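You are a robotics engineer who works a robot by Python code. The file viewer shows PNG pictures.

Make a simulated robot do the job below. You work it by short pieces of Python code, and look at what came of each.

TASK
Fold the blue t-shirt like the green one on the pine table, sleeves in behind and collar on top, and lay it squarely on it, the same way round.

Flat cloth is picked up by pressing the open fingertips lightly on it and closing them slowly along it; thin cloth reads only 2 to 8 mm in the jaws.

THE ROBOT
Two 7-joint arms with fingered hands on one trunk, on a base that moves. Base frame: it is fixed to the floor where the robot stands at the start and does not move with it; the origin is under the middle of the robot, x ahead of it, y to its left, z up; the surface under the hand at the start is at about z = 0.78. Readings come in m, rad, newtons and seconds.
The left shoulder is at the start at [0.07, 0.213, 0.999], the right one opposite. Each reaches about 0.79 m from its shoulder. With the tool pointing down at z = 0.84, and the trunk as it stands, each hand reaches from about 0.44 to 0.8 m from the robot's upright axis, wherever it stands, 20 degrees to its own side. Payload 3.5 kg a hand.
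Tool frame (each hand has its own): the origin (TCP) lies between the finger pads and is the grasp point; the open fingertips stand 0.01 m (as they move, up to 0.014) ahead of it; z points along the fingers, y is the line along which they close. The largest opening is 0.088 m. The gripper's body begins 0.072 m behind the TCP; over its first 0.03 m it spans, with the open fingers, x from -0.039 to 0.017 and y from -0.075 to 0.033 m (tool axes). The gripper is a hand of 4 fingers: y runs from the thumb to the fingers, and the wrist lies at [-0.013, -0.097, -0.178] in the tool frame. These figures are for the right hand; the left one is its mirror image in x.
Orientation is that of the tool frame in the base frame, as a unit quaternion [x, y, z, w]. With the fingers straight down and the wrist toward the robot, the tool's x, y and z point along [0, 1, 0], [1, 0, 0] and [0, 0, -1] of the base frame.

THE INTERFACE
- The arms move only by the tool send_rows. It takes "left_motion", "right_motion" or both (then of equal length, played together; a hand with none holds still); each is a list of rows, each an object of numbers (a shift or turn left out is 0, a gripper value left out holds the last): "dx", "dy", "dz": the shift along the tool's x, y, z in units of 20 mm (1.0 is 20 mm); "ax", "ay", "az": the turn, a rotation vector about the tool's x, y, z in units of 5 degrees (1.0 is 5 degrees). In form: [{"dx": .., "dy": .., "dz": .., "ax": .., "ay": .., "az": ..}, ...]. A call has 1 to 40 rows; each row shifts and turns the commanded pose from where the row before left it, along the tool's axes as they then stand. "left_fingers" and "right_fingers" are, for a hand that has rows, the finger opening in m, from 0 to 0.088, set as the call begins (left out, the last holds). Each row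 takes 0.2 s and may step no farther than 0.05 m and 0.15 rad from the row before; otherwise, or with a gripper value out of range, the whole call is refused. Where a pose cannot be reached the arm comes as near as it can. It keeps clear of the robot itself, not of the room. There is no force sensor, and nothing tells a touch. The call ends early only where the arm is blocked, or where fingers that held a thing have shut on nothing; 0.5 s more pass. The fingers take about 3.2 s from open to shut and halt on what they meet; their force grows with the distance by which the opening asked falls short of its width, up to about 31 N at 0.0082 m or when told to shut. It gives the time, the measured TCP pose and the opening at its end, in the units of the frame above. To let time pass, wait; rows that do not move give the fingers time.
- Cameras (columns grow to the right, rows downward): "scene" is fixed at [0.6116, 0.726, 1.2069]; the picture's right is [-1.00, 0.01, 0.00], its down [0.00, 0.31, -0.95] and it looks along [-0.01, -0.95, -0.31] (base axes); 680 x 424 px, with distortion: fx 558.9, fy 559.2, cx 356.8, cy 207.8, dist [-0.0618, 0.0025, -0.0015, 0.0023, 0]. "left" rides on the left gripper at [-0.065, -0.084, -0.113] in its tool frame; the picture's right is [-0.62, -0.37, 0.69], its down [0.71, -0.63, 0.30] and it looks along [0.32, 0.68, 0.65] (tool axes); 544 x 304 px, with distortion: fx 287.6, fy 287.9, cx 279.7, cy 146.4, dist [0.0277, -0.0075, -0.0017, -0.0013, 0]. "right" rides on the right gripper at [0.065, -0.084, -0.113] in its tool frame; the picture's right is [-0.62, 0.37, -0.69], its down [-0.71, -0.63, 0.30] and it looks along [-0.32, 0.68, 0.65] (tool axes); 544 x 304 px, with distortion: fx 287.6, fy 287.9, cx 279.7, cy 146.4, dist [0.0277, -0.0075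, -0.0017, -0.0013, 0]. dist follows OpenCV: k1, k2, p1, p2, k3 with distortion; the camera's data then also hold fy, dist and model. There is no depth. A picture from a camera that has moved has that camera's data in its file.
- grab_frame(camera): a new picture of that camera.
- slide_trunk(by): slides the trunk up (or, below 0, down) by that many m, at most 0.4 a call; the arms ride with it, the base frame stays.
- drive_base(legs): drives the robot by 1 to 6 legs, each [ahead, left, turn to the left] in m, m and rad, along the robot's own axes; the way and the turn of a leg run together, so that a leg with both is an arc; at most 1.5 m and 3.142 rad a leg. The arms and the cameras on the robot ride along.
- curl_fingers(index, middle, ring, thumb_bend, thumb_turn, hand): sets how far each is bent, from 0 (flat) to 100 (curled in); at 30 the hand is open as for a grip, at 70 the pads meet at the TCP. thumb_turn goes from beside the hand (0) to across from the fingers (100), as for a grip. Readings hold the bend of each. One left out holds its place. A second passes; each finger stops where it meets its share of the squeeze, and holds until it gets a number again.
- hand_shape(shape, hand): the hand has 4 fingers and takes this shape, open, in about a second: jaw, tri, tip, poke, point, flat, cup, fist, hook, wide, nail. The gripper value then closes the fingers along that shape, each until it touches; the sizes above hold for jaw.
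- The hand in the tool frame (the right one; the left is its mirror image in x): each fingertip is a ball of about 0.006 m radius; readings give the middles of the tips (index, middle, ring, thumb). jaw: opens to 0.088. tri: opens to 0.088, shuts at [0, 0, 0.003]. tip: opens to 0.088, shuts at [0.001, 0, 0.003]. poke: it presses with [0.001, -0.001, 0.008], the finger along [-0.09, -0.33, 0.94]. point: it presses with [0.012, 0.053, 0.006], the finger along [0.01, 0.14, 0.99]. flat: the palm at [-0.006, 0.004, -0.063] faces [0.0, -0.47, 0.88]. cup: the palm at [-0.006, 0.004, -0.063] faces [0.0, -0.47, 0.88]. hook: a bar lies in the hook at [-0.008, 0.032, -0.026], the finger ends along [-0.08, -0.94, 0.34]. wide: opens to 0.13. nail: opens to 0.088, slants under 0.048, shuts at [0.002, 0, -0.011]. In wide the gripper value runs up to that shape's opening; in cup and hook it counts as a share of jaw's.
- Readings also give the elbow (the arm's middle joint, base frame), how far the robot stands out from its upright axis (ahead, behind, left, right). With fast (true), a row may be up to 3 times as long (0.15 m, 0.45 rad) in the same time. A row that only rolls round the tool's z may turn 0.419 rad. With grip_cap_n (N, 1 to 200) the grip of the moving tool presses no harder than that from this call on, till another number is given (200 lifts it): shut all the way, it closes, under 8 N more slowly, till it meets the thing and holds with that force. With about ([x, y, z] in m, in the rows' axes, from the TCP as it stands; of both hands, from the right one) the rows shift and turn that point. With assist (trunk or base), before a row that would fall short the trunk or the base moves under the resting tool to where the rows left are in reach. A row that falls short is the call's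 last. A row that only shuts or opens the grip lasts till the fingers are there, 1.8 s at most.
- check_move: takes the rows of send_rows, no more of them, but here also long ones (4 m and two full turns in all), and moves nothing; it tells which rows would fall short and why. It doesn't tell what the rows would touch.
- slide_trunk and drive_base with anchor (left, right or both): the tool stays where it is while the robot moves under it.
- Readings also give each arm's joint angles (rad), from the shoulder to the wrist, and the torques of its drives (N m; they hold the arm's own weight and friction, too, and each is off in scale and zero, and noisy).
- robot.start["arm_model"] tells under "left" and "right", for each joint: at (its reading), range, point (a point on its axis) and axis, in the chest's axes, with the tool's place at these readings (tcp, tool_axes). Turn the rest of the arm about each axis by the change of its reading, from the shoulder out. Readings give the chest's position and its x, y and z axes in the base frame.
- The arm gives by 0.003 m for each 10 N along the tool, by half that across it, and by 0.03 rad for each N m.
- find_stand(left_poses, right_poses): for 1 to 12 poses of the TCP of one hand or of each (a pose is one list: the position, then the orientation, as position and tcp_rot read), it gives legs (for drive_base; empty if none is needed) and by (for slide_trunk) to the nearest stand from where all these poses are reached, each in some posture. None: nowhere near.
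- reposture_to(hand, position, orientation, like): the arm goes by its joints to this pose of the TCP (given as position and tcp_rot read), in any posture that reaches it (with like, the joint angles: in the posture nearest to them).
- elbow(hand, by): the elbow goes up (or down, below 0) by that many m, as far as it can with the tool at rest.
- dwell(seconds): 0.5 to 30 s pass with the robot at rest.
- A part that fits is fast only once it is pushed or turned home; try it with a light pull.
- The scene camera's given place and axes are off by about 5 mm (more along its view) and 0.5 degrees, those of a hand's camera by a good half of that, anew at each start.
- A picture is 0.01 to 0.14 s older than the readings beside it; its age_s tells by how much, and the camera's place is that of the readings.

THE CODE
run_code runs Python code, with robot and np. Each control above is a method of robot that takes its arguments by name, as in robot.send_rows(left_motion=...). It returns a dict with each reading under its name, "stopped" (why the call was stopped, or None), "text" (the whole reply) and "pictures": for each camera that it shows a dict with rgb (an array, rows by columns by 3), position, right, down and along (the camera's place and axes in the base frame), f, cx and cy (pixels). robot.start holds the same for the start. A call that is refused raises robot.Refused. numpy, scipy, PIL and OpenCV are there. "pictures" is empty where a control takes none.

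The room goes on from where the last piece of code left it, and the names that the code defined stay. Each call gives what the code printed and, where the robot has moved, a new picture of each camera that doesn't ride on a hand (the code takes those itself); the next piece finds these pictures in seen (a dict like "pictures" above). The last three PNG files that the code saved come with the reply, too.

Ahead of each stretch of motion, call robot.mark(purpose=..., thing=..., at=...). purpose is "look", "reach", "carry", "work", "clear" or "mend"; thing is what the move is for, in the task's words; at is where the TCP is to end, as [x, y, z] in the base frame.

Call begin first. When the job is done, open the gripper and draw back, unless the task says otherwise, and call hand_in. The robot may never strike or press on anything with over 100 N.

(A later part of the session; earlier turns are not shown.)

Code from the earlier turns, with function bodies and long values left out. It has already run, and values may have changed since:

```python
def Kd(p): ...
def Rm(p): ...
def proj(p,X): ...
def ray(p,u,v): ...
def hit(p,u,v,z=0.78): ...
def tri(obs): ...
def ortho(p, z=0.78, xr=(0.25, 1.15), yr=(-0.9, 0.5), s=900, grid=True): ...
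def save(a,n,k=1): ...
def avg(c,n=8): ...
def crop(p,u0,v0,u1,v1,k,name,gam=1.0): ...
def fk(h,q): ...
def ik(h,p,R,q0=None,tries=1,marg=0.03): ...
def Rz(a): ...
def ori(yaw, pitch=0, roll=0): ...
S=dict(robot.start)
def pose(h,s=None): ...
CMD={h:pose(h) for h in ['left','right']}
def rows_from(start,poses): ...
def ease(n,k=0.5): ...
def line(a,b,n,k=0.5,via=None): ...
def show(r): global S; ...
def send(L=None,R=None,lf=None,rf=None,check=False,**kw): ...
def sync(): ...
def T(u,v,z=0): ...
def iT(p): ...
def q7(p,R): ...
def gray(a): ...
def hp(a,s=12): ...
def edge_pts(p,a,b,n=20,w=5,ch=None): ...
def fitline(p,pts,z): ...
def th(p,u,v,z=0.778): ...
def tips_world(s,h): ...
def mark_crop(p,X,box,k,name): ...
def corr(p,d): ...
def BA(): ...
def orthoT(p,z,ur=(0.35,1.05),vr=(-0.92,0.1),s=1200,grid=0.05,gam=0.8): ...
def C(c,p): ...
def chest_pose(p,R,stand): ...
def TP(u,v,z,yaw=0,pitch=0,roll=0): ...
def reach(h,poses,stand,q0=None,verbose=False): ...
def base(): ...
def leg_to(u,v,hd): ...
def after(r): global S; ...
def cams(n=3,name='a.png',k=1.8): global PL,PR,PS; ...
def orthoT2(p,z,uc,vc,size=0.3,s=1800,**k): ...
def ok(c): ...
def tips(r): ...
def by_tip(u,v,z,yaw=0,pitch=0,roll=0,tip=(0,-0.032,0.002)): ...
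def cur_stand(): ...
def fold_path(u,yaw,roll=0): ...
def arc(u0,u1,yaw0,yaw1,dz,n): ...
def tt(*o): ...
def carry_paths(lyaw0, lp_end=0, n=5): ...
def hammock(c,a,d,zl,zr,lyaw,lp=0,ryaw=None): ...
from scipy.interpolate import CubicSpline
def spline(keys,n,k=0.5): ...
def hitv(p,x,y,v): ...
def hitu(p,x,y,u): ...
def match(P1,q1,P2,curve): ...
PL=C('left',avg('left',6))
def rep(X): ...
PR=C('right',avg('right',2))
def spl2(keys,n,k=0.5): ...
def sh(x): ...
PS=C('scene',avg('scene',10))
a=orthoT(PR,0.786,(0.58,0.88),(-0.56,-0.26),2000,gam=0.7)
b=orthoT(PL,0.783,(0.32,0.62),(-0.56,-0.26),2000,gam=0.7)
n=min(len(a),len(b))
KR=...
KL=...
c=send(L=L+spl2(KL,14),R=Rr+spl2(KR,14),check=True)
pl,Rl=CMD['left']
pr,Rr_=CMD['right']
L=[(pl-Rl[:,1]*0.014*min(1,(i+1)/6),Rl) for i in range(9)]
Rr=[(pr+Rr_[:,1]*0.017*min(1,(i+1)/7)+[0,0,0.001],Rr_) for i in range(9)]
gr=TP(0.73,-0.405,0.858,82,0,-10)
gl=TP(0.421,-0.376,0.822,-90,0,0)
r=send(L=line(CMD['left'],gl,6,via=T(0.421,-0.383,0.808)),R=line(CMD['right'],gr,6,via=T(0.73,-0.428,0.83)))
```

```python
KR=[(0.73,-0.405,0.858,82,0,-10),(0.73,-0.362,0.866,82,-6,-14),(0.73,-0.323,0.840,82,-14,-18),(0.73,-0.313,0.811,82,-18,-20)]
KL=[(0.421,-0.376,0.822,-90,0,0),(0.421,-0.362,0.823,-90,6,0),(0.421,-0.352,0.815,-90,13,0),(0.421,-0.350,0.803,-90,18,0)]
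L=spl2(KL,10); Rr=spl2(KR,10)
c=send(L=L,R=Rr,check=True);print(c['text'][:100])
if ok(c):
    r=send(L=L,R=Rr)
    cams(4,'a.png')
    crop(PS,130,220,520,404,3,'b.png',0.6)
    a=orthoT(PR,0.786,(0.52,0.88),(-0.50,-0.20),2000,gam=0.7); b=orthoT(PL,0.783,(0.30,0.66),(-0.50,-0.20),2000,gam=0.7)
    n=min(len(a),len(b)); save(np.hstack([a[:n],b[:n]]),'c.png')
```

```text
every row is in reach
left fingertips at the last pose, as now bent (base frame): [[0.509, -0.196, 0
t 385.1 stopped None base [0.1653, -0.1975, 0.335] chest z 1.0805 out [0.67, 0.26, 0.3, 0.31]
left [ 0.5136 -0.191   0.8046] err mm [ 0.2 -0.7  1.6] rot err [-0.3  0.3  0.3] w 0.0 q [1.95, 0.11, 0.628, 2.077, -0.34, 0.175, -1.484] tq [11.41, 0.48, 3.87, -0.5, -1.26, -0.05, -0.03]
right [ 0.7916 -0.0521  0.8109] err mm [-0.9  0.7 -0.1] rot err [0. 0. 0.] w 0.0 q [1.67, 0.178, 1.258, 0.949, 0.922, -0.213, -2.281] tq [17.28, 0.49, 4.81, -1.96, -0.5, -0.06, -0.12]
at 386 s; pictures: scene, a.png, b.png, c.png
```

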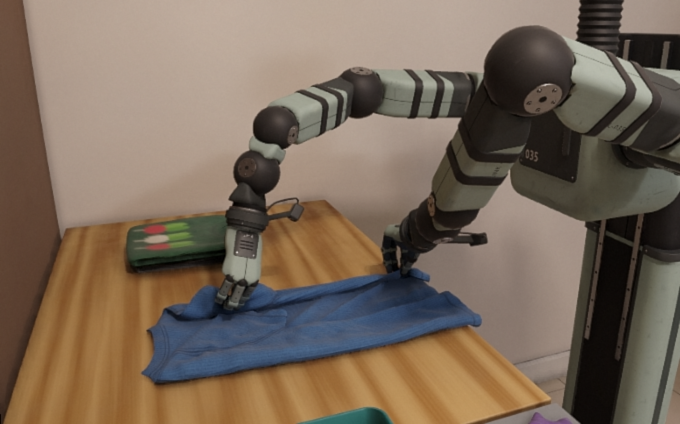

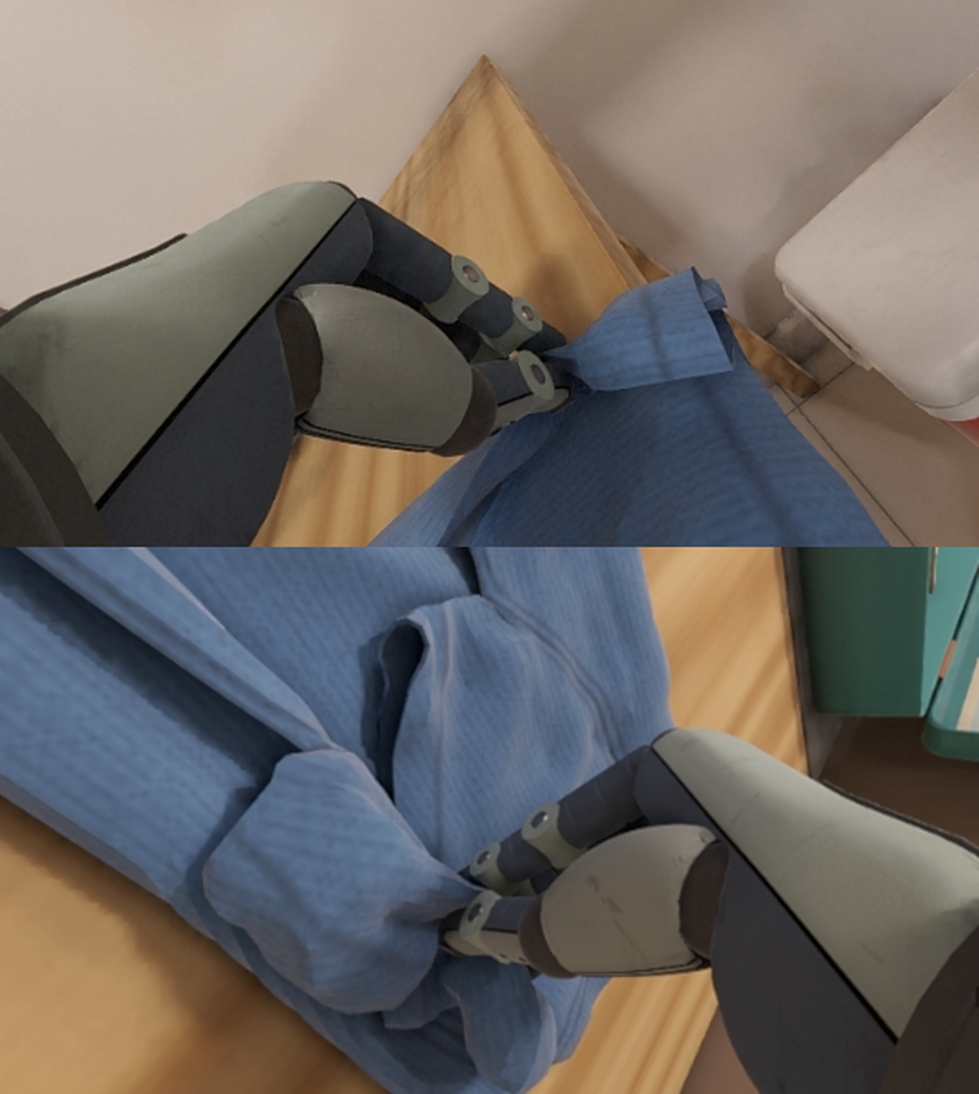

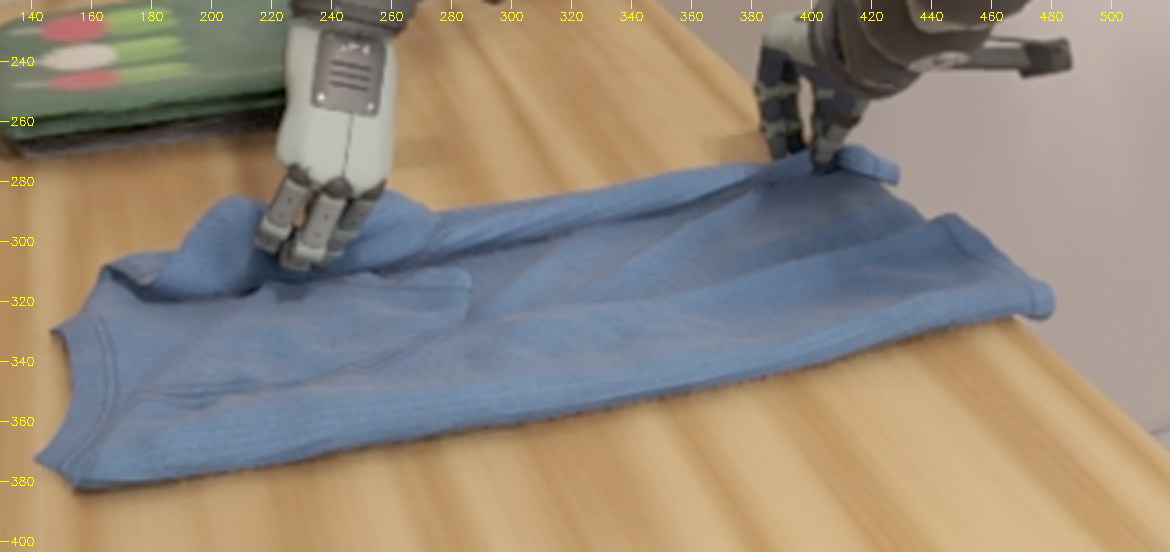

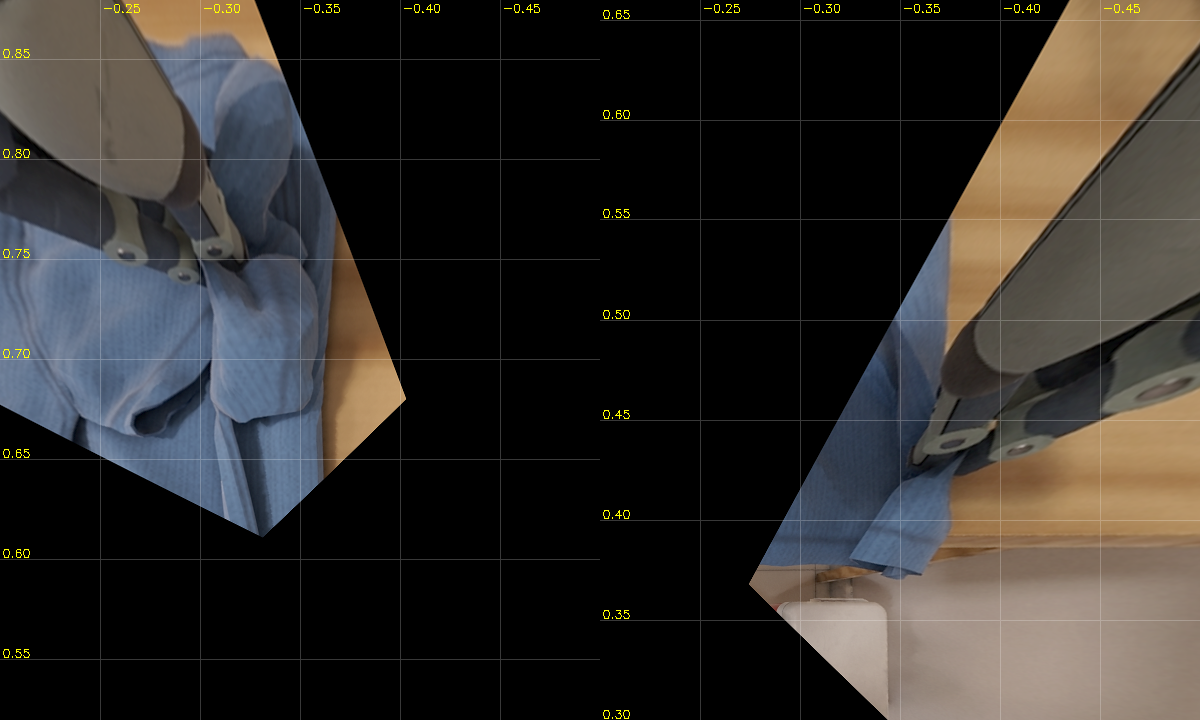

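```python
tpT=(0,-0.041,0.003)
g=by_tip(0.738,-0.388,0.815,80,20,-14,tip=tpT)
p0,R0_=CMD['right']
Rr=[(p0+[0,0,0.001],R0_),(p0+[0,0,0.003],R0_),(p0+[0,0,0.007],R0_)]
Rr+=line(Rr[-1],g,10,via=(p0+g[0])/2+[0,0,0.018])
c=send(R=Rr+line(g,by_tip(0.742,-0.185,0.799,74,26,-12,tip=tpT),10),check=True);print(c['text'][:200])
if ok(c):
    r=send(R=Rr,rf=0.07)
    print([iT(t).round(4).tolist() for t in tips_world(S,'right')])
    cams(4,'a.png')
    save(orthoT(PR,0.795,(0.58,0.88),(-0.45,-0.15),2400,gam=0.6),'b.png')
```

```text
every row is in reach
right fingertips at the last pose, as now bent (base frame): [[0.753, 0.113, 0.818], [0.767, 0.111, 0.819], [0.78, 0.105, 0.824], [0.759, 0.103, 0.814]]
t 389.5 stopped None base [0.1653, -0.1975, 0.335] chest z 1.0789 out [0.69, 0.26, 0.3, 0.41]
left [ 0.5138 -0.1914  0.805 ] err mm [ 0.4 -1.1  2. ] rot err [-0.2  0.3  0.3] w 0.0 q [1.957, 0.112, 0.63, 2.08, -0.339, 0.173, -1.478] tq [11.72, 0.76, 3.77, -0.4, -1.24, -0.03, -0.03]
right [ 0.8182 -0.0854  0.8315] err mm [ 0.1 -1.5 -0.3] rot err [0.  0.  0.2] w 0.0698 q [1.442, 0.555, 1.55, 0.991, 0.578, -0.581, -2.327] tq [16.71, -0.16, 5.53, 0.73, -0.96, -0.22, 0.03]
[[0.7459, -0.3126, 0.841], [0.759, -0.3161, 0.8443], [0.772, -0.3201, 0.8513], [0.7372, -0.3907, 0.8155]]
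at 390 s; pictures: scene, a.png, b.png
```

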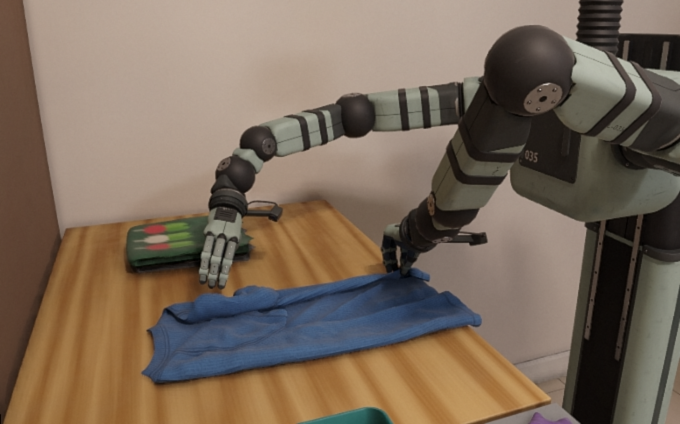

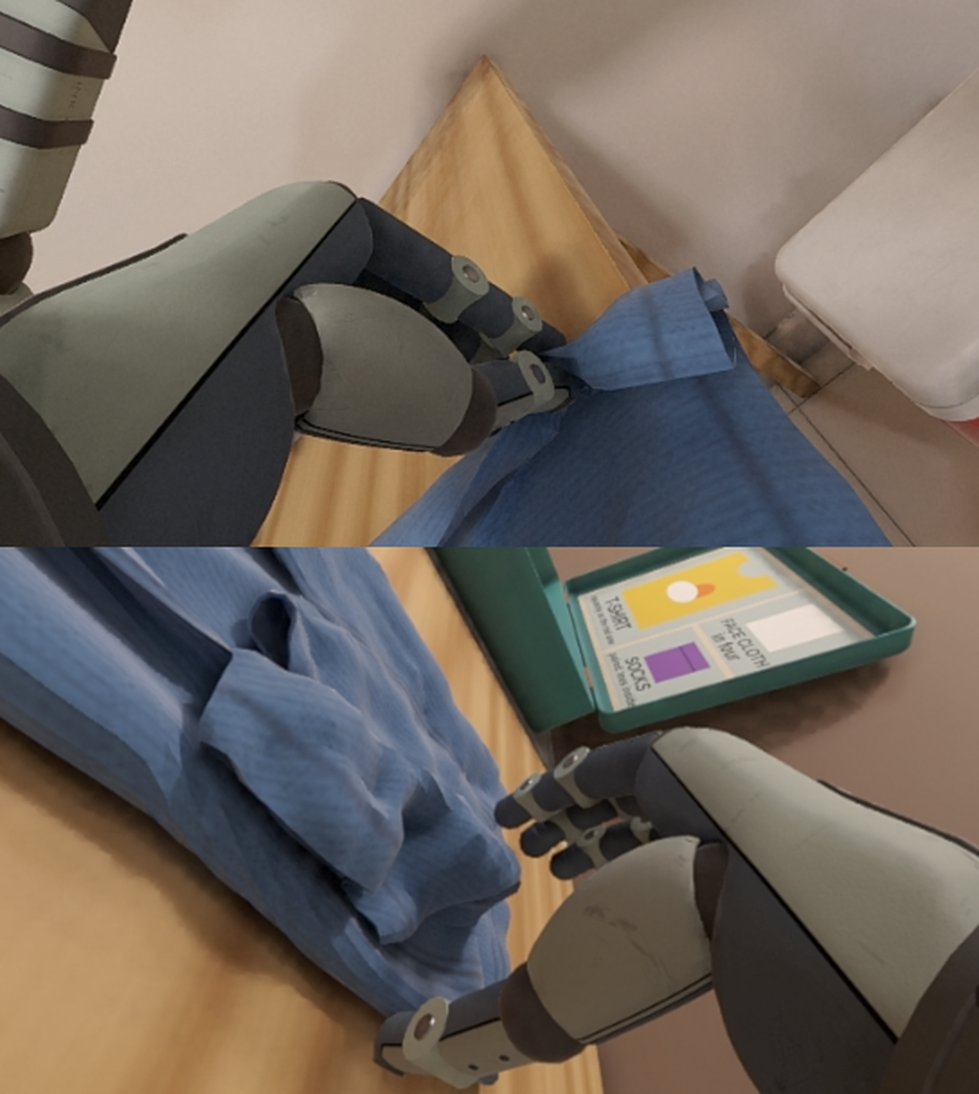

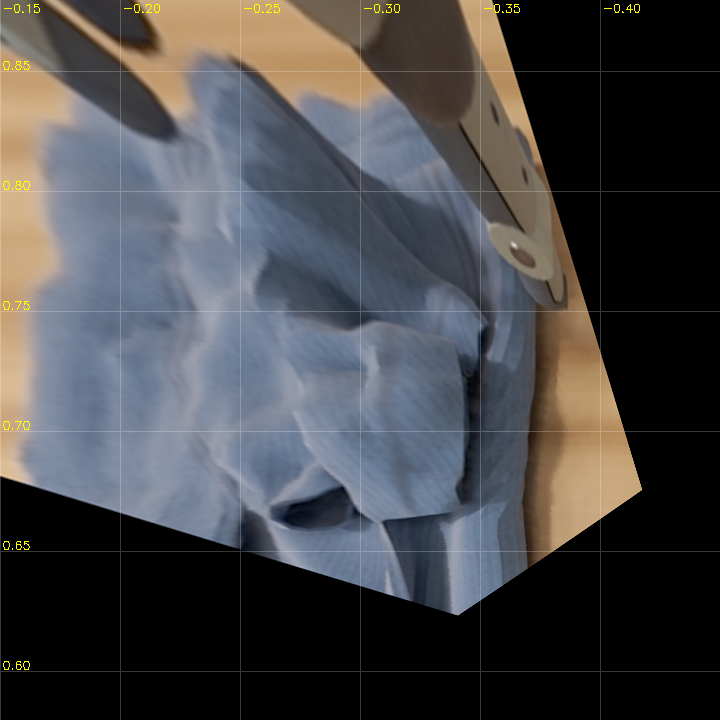

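```python
tpF=(0.002,0.027,0.003)
gr=by_tip(0.736,-0.364,0.7985,80,22,-14,tip=tpT)
er=by_tip(0.738,-0.272,0.7985,78,23,-14,tip=tpT)
gl=by_tip(0.42,-0.366,0.793,-90,-15,0,tip=tpF)
el=by_tip(0.42,-0.312,0.7915,-90,-15,0,tip=tpF)
Rr=line(CMD['right'],gr,8,via=(CMD['right'][0]+gr[0])/2+[0,0,-0.004])+line(gr,er,10,0.3)
L=line(CMD['left'],gl,8,0.2)+line(gl,el,10,0.3)
c=send(L=L,R=Rr,check=True);print(c['text'][:200])
if ok(c):
    r=send(L=L,R=Rr,lf=0.042)
    for h in CMD: print([iT(t).round(4).tolist() for t in tips_world(S,h)])
    cams(4,'a.png')
    crop(PS,130,220,520,404,3,'b.png',0.6)
```

```text
every row is in reach
left fingertips at the last pose, as now bent (base frame): [[0.485, -0.135, 0.799], [0.499, -0.127, 0.8], [0.511, -0.123, 0.804], [0.486, -0.125, 0.802]]
right fingertips at the
t 393.6 stopped None base [0.1653, -0.1975, 0.335] chest z 1.0814 out [0.69, 0.26, 0.27, 0.36]
left [ 0.49   -0.1325  0.8033] err mm [ 0.5 -0.9  1.9] rot err [-0.3 -0.1 -0. ] w 0.0419 q [2.274, -0.131, 0.7, 2.08, 0.106, -0.066, -1.059] tq [11.09, 3.13, 2.53, -1.95, -0.49, 0.05, -0.01]
right [0.7803 0.0238 0.8177] err mm [-0.7 -1.   0.5] rot err [-0.2  0.2  0.1] w 0.0698 q [1.347, 0.351, 1.628, 0.983, 0.489, -0.367, -2.246] tq [16.65, 0.56, 5.38, 1.28, -1.06, -0.23, -0.01]
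[[0.4125, -0.3134, 0.7936], [0.4272, -0.3133, 0.7934], [0.4414, -0.3138, 0.7967], [0.4179, -0.2599, 0.8075]]
[[0.7479, -0.1977, 0.8291], [0.7608, -0.2018, 0.8324], [0.7735, -0.2066, 0.8392], [0.7364, -0.274, 0.7998]]
at 394 s; pictures: scene, a.png, b.png
```

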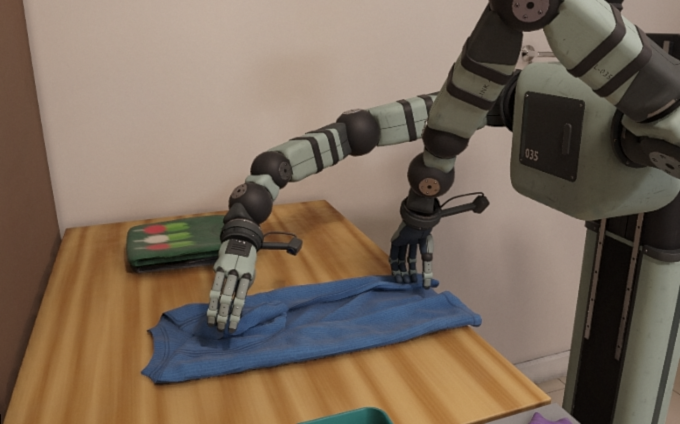

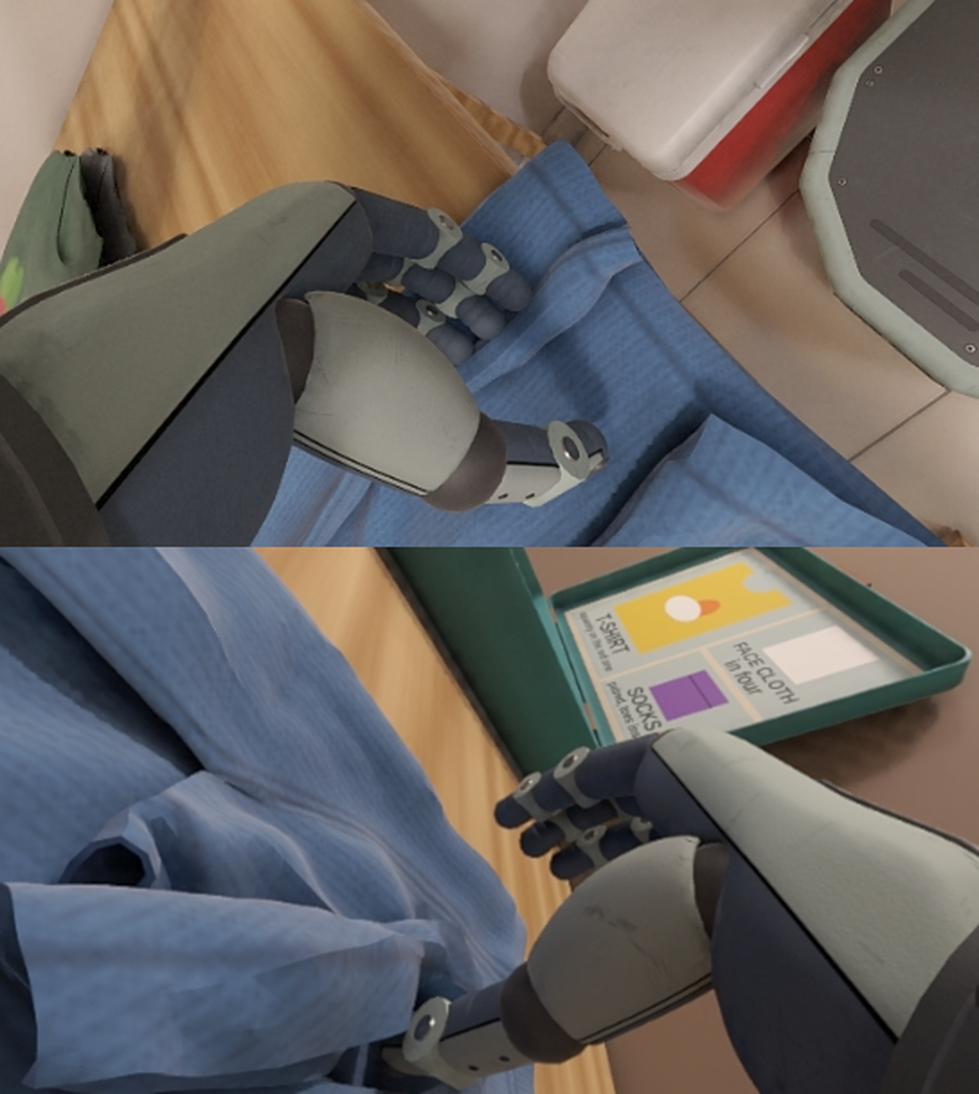

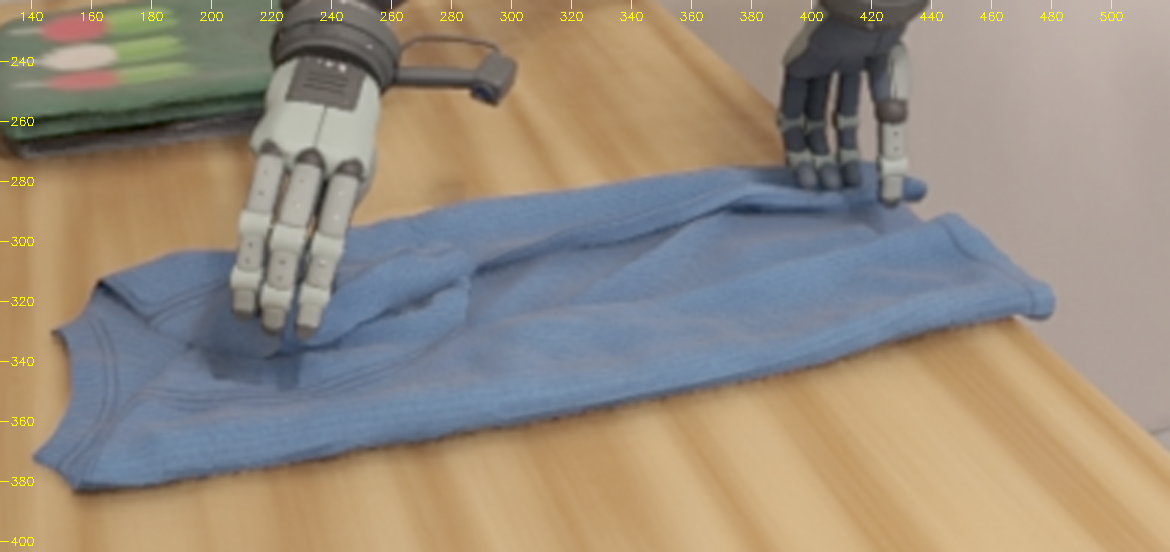

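```python
er2=by_tip(0.738,-0.190,0.8005,74,26,-12,tip=tpT)
e1=by_tip(0.42,-0.296,0.792,-90,-15,0,tip=tpF); e2=by_tip(0.42,-0.285,0.84,-85,-8,0,tip=tpF)
Rr=line(CMD['right'],er2,10,0.3)
L=line(CMD['left'],e1,4,0.2)+line(e1,e2,6,via=e1[0]+T(0,0.012,0.008))
c=send(L=L,R=Rr,check=True);print(c['text'][:200])
if ok(c):
    r=send(L=L,R=Rr)
    cams(4,'a.png')
    crop(PS,130,220,520,404,3,'b.png',0.6)
```

```text
every row is in reach
left fingertips at the last pose, as now bent (base frame): [[0.485, -0.133, 0.842], [0.498, -0.127, 0.842], [0.511, -0.122, 0.845], [0.467, -0.081, 0.849]]
right fingertips at t
t 396.8 stopped None base [0.1653, -0.1975, 0.335] chest z 1.0808 out [0.69, 0.26, 0.29, 0.3]
left [ 0.4779 -0.1064  0.8487] err mm [-0.2 -0.2  2. ] rot err [-0.2  0.1  0.1] w 0.0419 q [2.398, 0.079, 0.667, 2.257, 0.044, -0.021, -1.068] tq [9.96, 1.97, 2.39, -2.17, -0.76, 0.15, -0.04]
right [0.7556 0.1016 0.8212] err mm [-0.9  0.2  0.1] rot err [ 0.  -0.1  0.2] w 0.0698 q [1.314, 0.155, 1.676, 0.864, 0.44, -0.265, -2.194] tq [17.43, -0.88, 5.01, 1.34, -1.1, -0.33, -0.05]
at 397 s; pictures: scene, a.png, b.png
```

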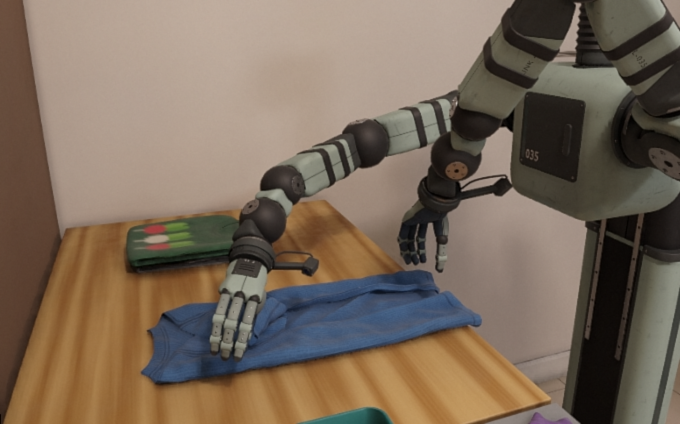

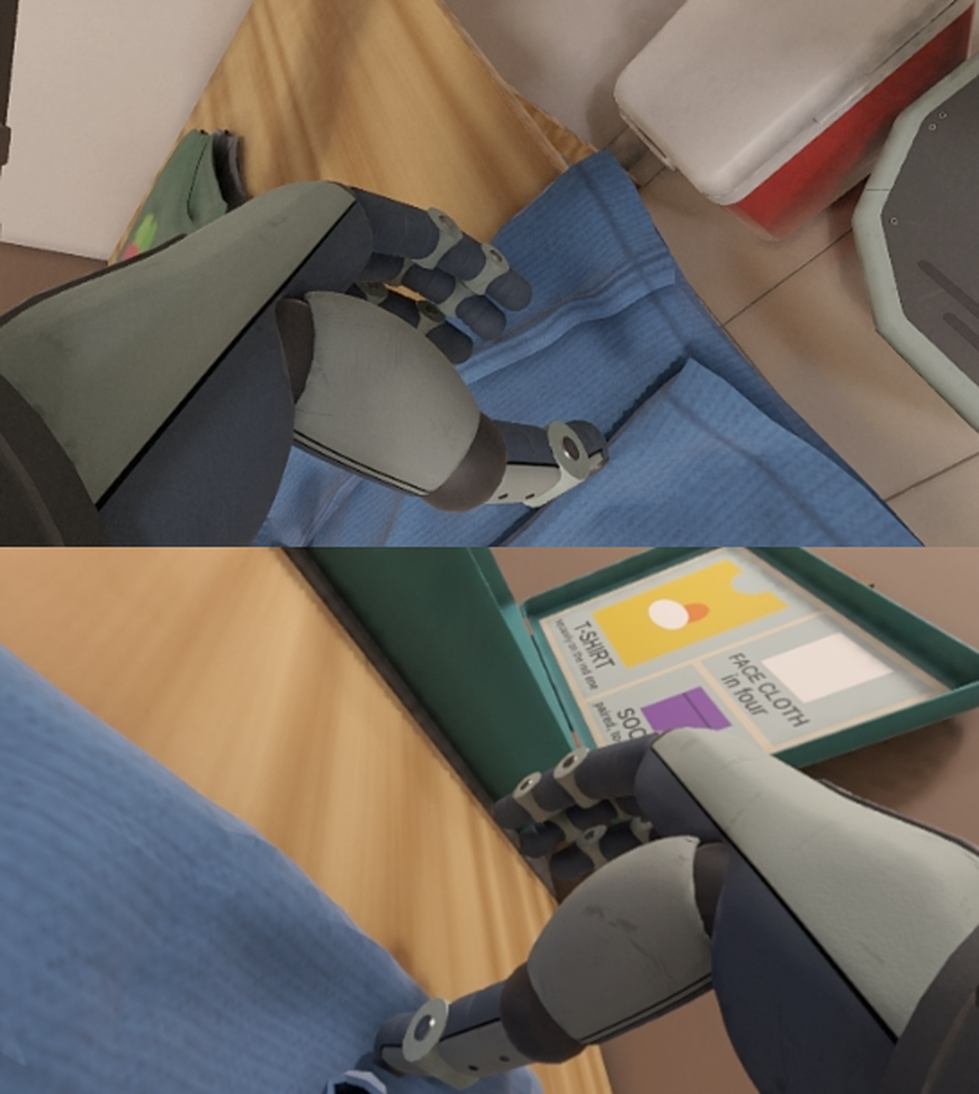

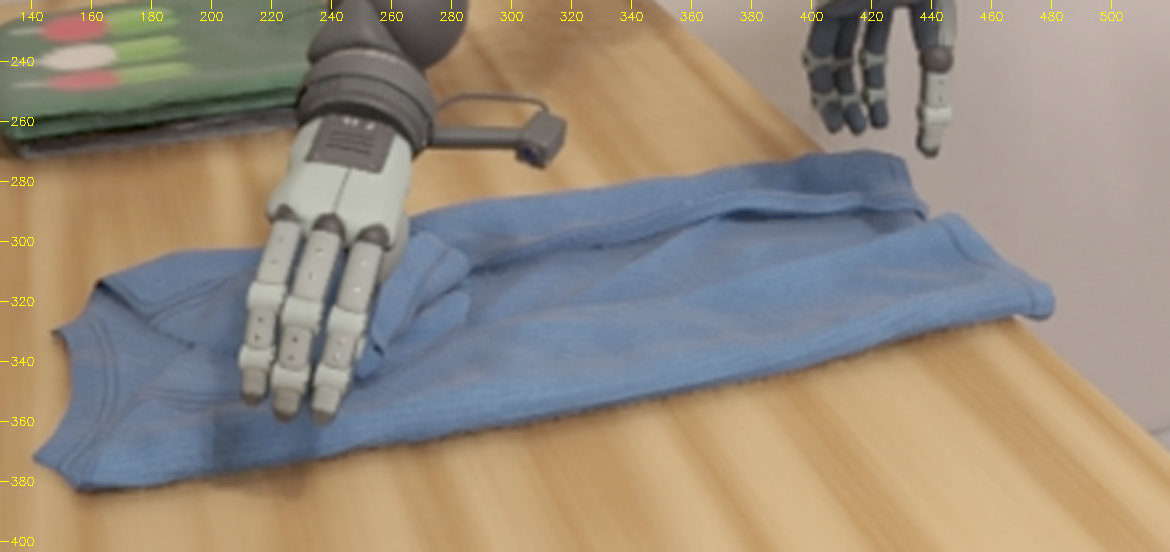

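```python
g=by_tip(0.69,-0.36,0.845,78,20,-10,tip=tpT)
Rr=line(CMD['right'],g,11,via=CMD['right'][0]+T(-0.005,-0.01,0.07))
c=send(R=Rr,check=True);print(c['text'][:100])
if ok(c):
    robot.mark(purpose='clear',thing='right sleeve of the blue t-shirt',at=g[0].tolist())
    r=send(R=Rr)
    cams(5,'a.png')
    crop(PS,130,260,330,400,6,'b.png',0.55)
    save(orthoT(PR,0.795,(0.58,0.88),(-0.42,-0.12),2400,gam=0.6),'c.png')
```

```text
every row is in reach
right fingertips at the last pose, as now bent (base frame): [[0.755, -0.034, 
t 399.5 stopped None base [0.1653, -0.1975, 0.335] chest z 1.0803 out [0.64, 0.26, 0.29, 0.44]
left [ 0.4784 -0.1074  0.8484] err mm [ 0.3 -1.2  1.7] rot err [-0.1  0.2  0.2] w 0.0419 q [2.398, 0.079, 0.667, 2.255, 0.044, -0.024, -1.068] tq [10.27, 2.21, 2.43, -2.12, -0.68, 0.1, -0.05]
right [ 0.7635 -0.0743  0.8618] err mm [-1.6 -1.1  0. ] rot err [0.3 0.2 0.1] w 0.0698 q [1.398, 0.667, 1.731, 1.319, 0.702, -0.375, -2.208] tq [16.08, 0.01, 5.8, 0.32, -1.03, -0.27, 0.04]
at 399 s; pictures: scene, a.png, b.png, c.png
```

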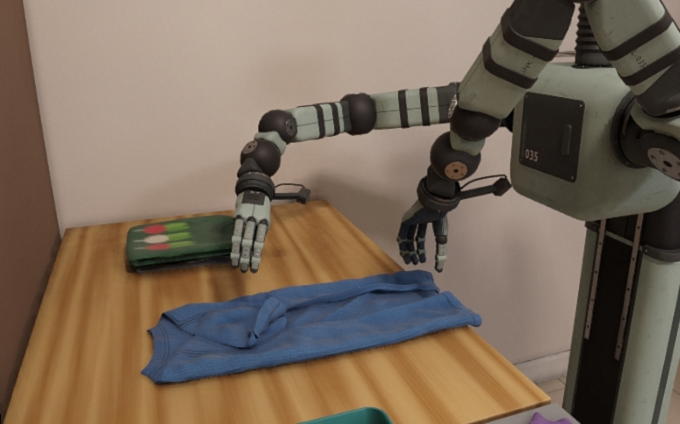

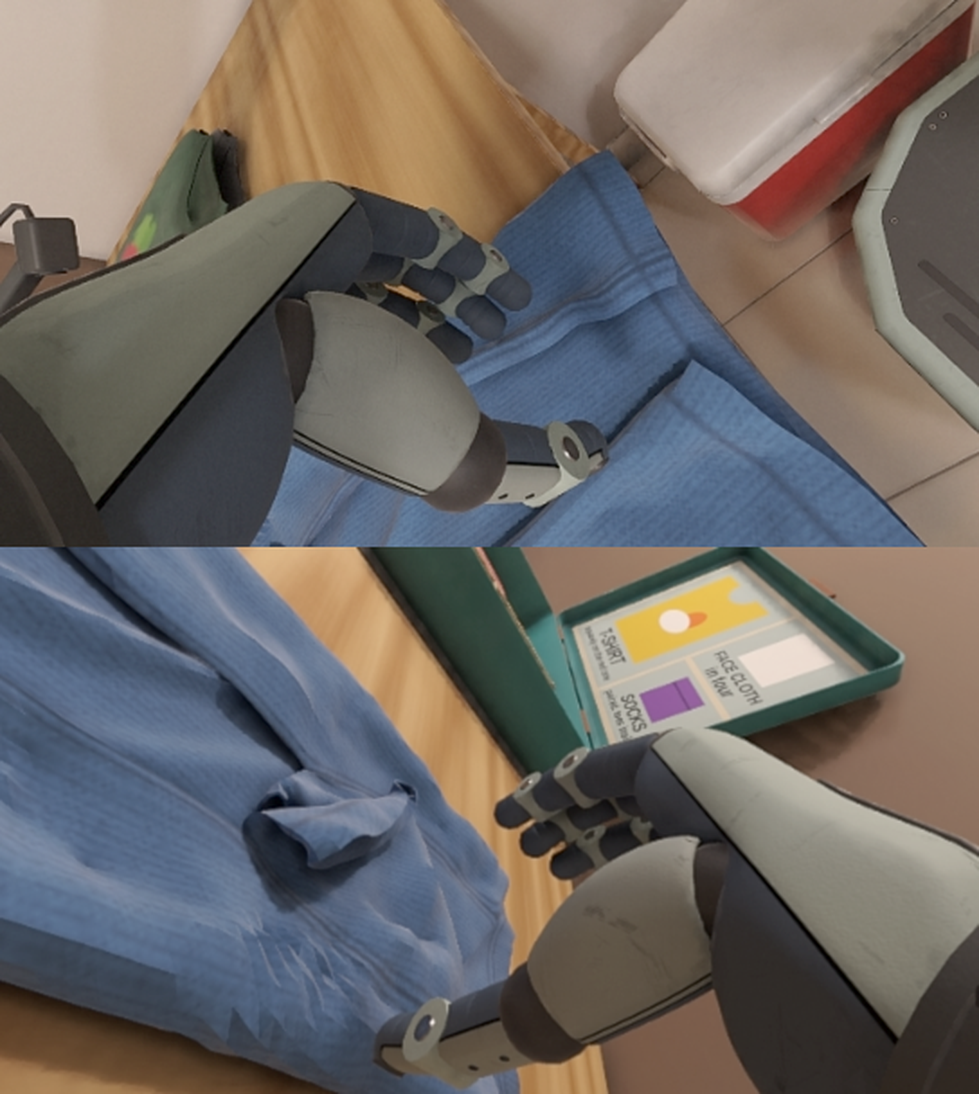

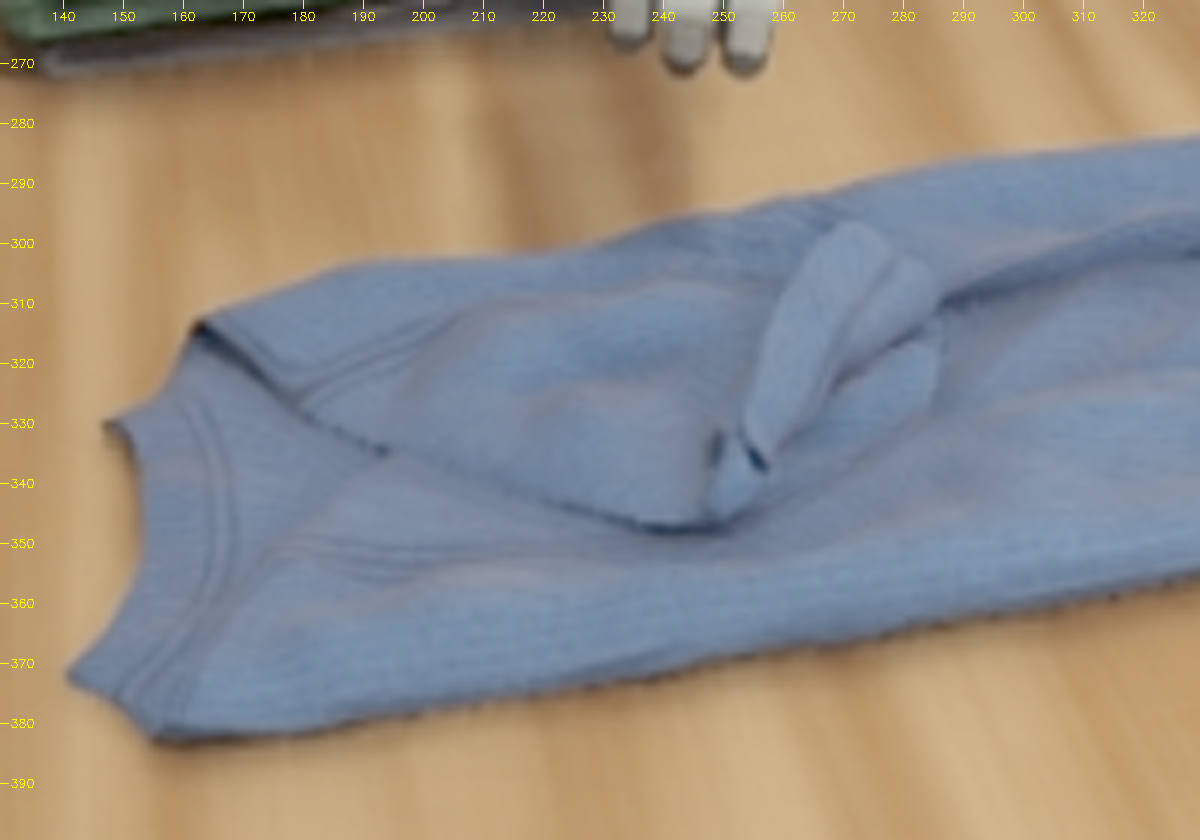

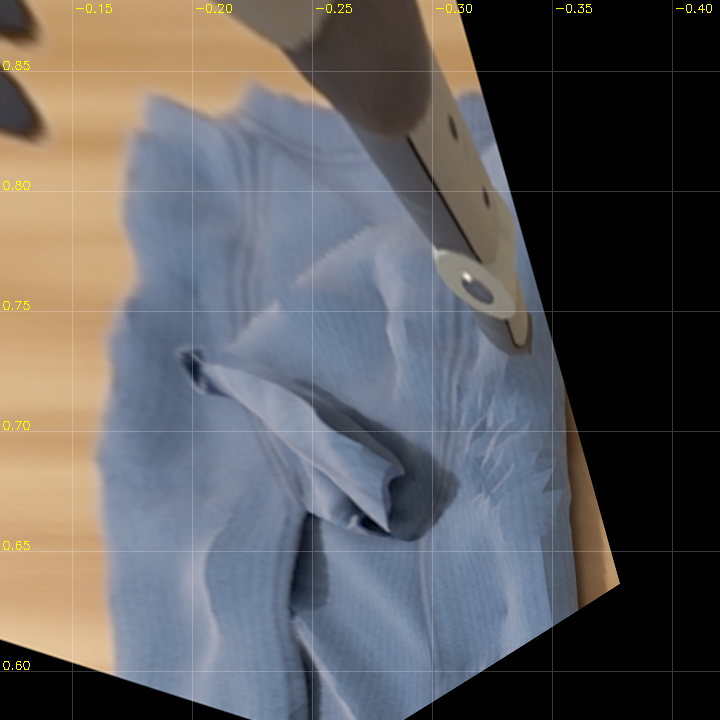

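```python
print(tt((PR,177,178),(PS,271,297)),tt((PR,145,148),(PS,283,305)))
for q in [(163,314),(185,304),(225,301),(262,292),(300,285),(360,277),(400,271)]: print(q,iT(hit(PS,*q,0.788)).round(3))
for q in [(157,383),(230,373),(300,360),(380,343),(465,325)]: print(q,iT(hit(PS,*q,0.780)).round(3))
for q in [(0,275),(60,285),(130,300)]: print(q,iT(hit(PR,*q,0.784)).round(3))
ks=np.array([(0.69,-0.36,0.845),(0.703,-0.328,0.818),(0.695,-0.305,0.803),(0.675,-0.275,0.801),(0.655,-0.245,0.802)])
d=np.r_[0,np.cumsum(np.linalg.norm(np.diff(ks,axis=0),axis=1))]; cs=CubicSpline(d/d[-1],ks,bc_type='natural')
Rr=[by_tip(*cs(t),78+10*t,20+3*t,-10+4*t,tip=tpT) for t in ease(13,0.3)]
e=by_tip(0.66,-0.25,0.86,70,18,-6,tip=tpT)
Rr+=line(Rr[-1],e,4,0.3,via=Rr[-1][0]+T(-0.008,0.01,0.025))
c=send(R=Rr,check=True);print(c['text'][:100])
if ok(c):
    robot.mark(purpose='work',thing='right cuff of the blue t-shirt, smoothed flat',at=Rr[12][0].tolist())
    r=send(R=Rr)
    cams(5,'a.png')
    crop(PS,130,260,330,400,6,'b.png',0.55)
```

```text
(array([ 0.6734, -0.302 ,  0.8109]), array([0.0023, 0.0023])) (array([ 0.6559, -0.2881,  0.8001]), array([0.0002, 0.0002]))
(163, 314) [ 0.835 -0.343  0.788]
(185, 304) [ 0.8   -0.367  0.788]
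(225, 301) [ 0.737 -0.356  0.788]
(262, 292) [ 0.674 -0.368  0.788]
(300, 285) [ 0.606 -0.373  0.788]
(360, 277) [ 0.498 -0.368  0.788]
(400, 271) [ 0.42  -0.367  0.788]
(157, 383) [ 0.849 -0.171  0.78 ]
(230, 373) [ 0.757 -0.162  0.78 ]
(300, 360) [ 0.663 -0.161  0.78 ]
(380, 343) [ 0.544 -0.165  0.78 ]
(465, 325) [ 0.403 -0.167  0.78 ]
(0, 275) [ 0.635 -0.367  0.784]
(60, 285) [ 0.656 -0.363  0.784]
(130, 300) [ 0.691 -0.359  0.784]
every row is in reach
right fingertips at the last pose, as now bent (base frame): [[0.7, 0.062, 0.8
t 403.4 stopped None base [0.1653, -0.1975, 0.335] chest z 1.0812 out [0.62, 0.26, 0.29, 0.39]
left [ 0.4782 -0.1069  0.8485] err mm [ 0.1 -0.7  1.8] rot err [-0.1  0.2  0.2] w 0.0419 q [2.396, 0.077, 0.665, 2.255, 0.044, -0.021, -1.068] tq [10.14, 1.96, 2.63, -1.99, -0.67, 0.15, -0.03]
right [0.7043 0.0212 0.8765] err mm [-1.4 -0.3  1. ] rot err [ 0.1  0.2 -0.3] w 0.0698 q [1.41, 0.476, 1.758, 1.456, 0.712, -0.03, -1.901] tq [15.23, 0.18, 6.65, 1.27, -1.22, -0.07, 0.02]
at 403 s; pictures: scene, a.png, b.png
```

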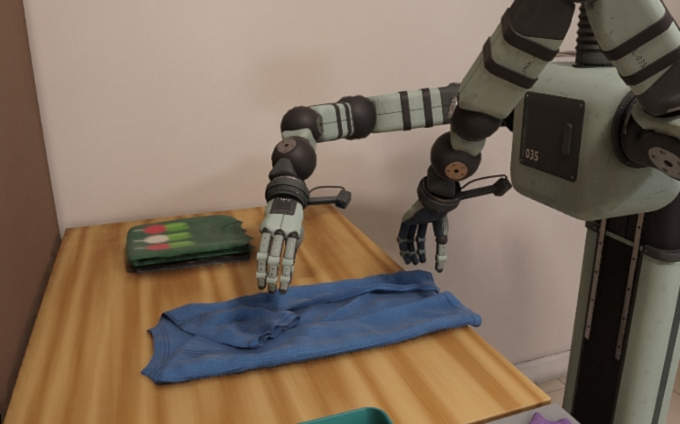

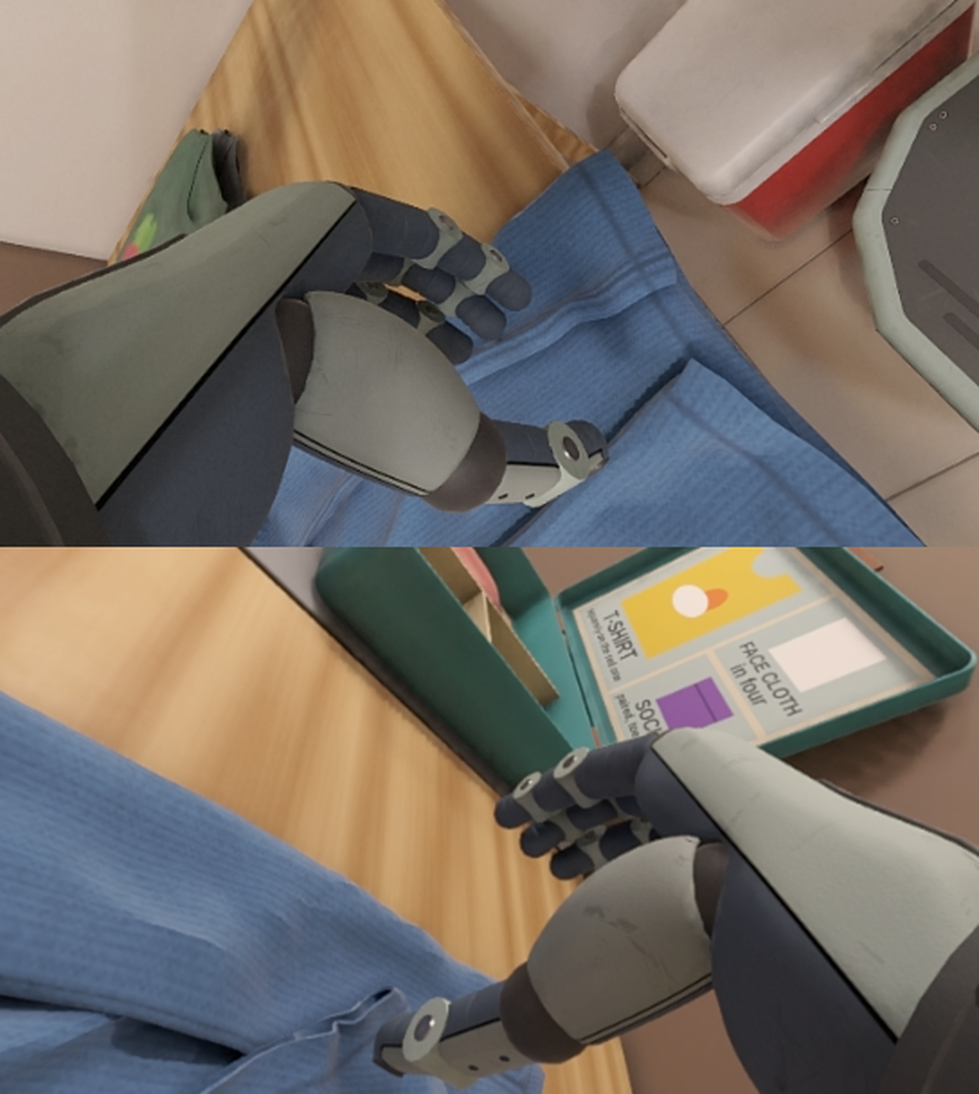

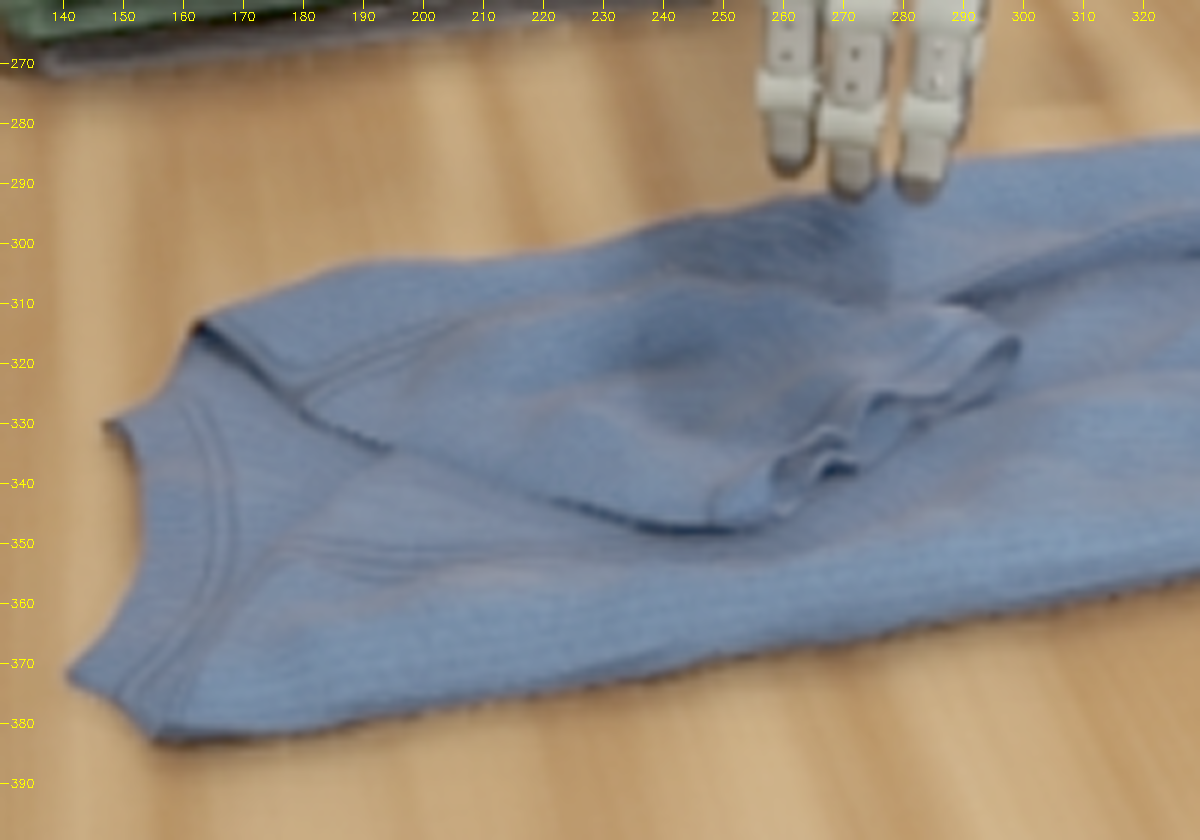

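```python
hl=TP(0.775,-0.185,0.865,-22,8); hr=TP(0.775,-0.345,0.87,22,8)
Rr=line(CMD['right'],hr,12,via=T(0.70,-0.36,0.90))+[hr]*5
L=line(CMD['left'],hl,17,via=T(0.52,-0.10,0.93))
c=send(L=L,R=Rr,check=True);print(c['text'][:300])
if ok(c):
    robot.mark(purpose='reach',thing='shoulders of the blue t-shirt',at=T(0.81,-0.33,0.793).tolist())
    r=send(L=L,R=Rr,lf=0.038,rf=0.038)
    cams(5,'a.png')
    a=orthoT(PL,0.786,(0.70,0.90),(-0.41,-0.11),3000,gam=0.7); b=orthoT(PR,0.786,(0.70,0.90),(-0.41,-0.11),3000,gam=0.7)
    save(np.vstack([a,b]),'b.png')
```

```text
every row is in reach
left fingertips at the last pose, as now bent (base frame): [[0.82, 0.076, 0.867], [0.82, 0.09, 0.867], [0.82, 0.104, 0.87], [0.765, 0.084, 0.859]]
right fingertips at the last pose, as now bent (base frame): [[0.872, -0.037, 0.873], [0.881, -0.047, 0.872], [0.89, -0.058, 0.876
t 407.2 stopped None base [0.1653, -0.1975, 0.335] chest z 1.0811 out [0.74, 0.26, 0.3, 0.39]
left [0.7931 0.0819 0.8652] err mm [ 0.7 -1.   0.2] rot err [-0.2 -0.  -0. ] w 0.0378 q [2.011, 0.091, 0.538, 1.22, 0.22, -0.068, -0.529] tq [16.76, 0.87, 2.65, -3.83, -0.46, 0.28, 0.01]
right [ 0.8445 -0.0687  0.8701] err mm [-1.1 -0.7  0.1] rot err [-0.   0.1 -0.1] w 0.0371 q [1.492, 0.443, 1.765, 1.145, 0.901, 0.316, -1.438] tq [16.87, 0.37, 5.98, 1.14, -0.9, 0.12, -0.01]
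at 407 s; pictures: scene, a.png, b.png
```

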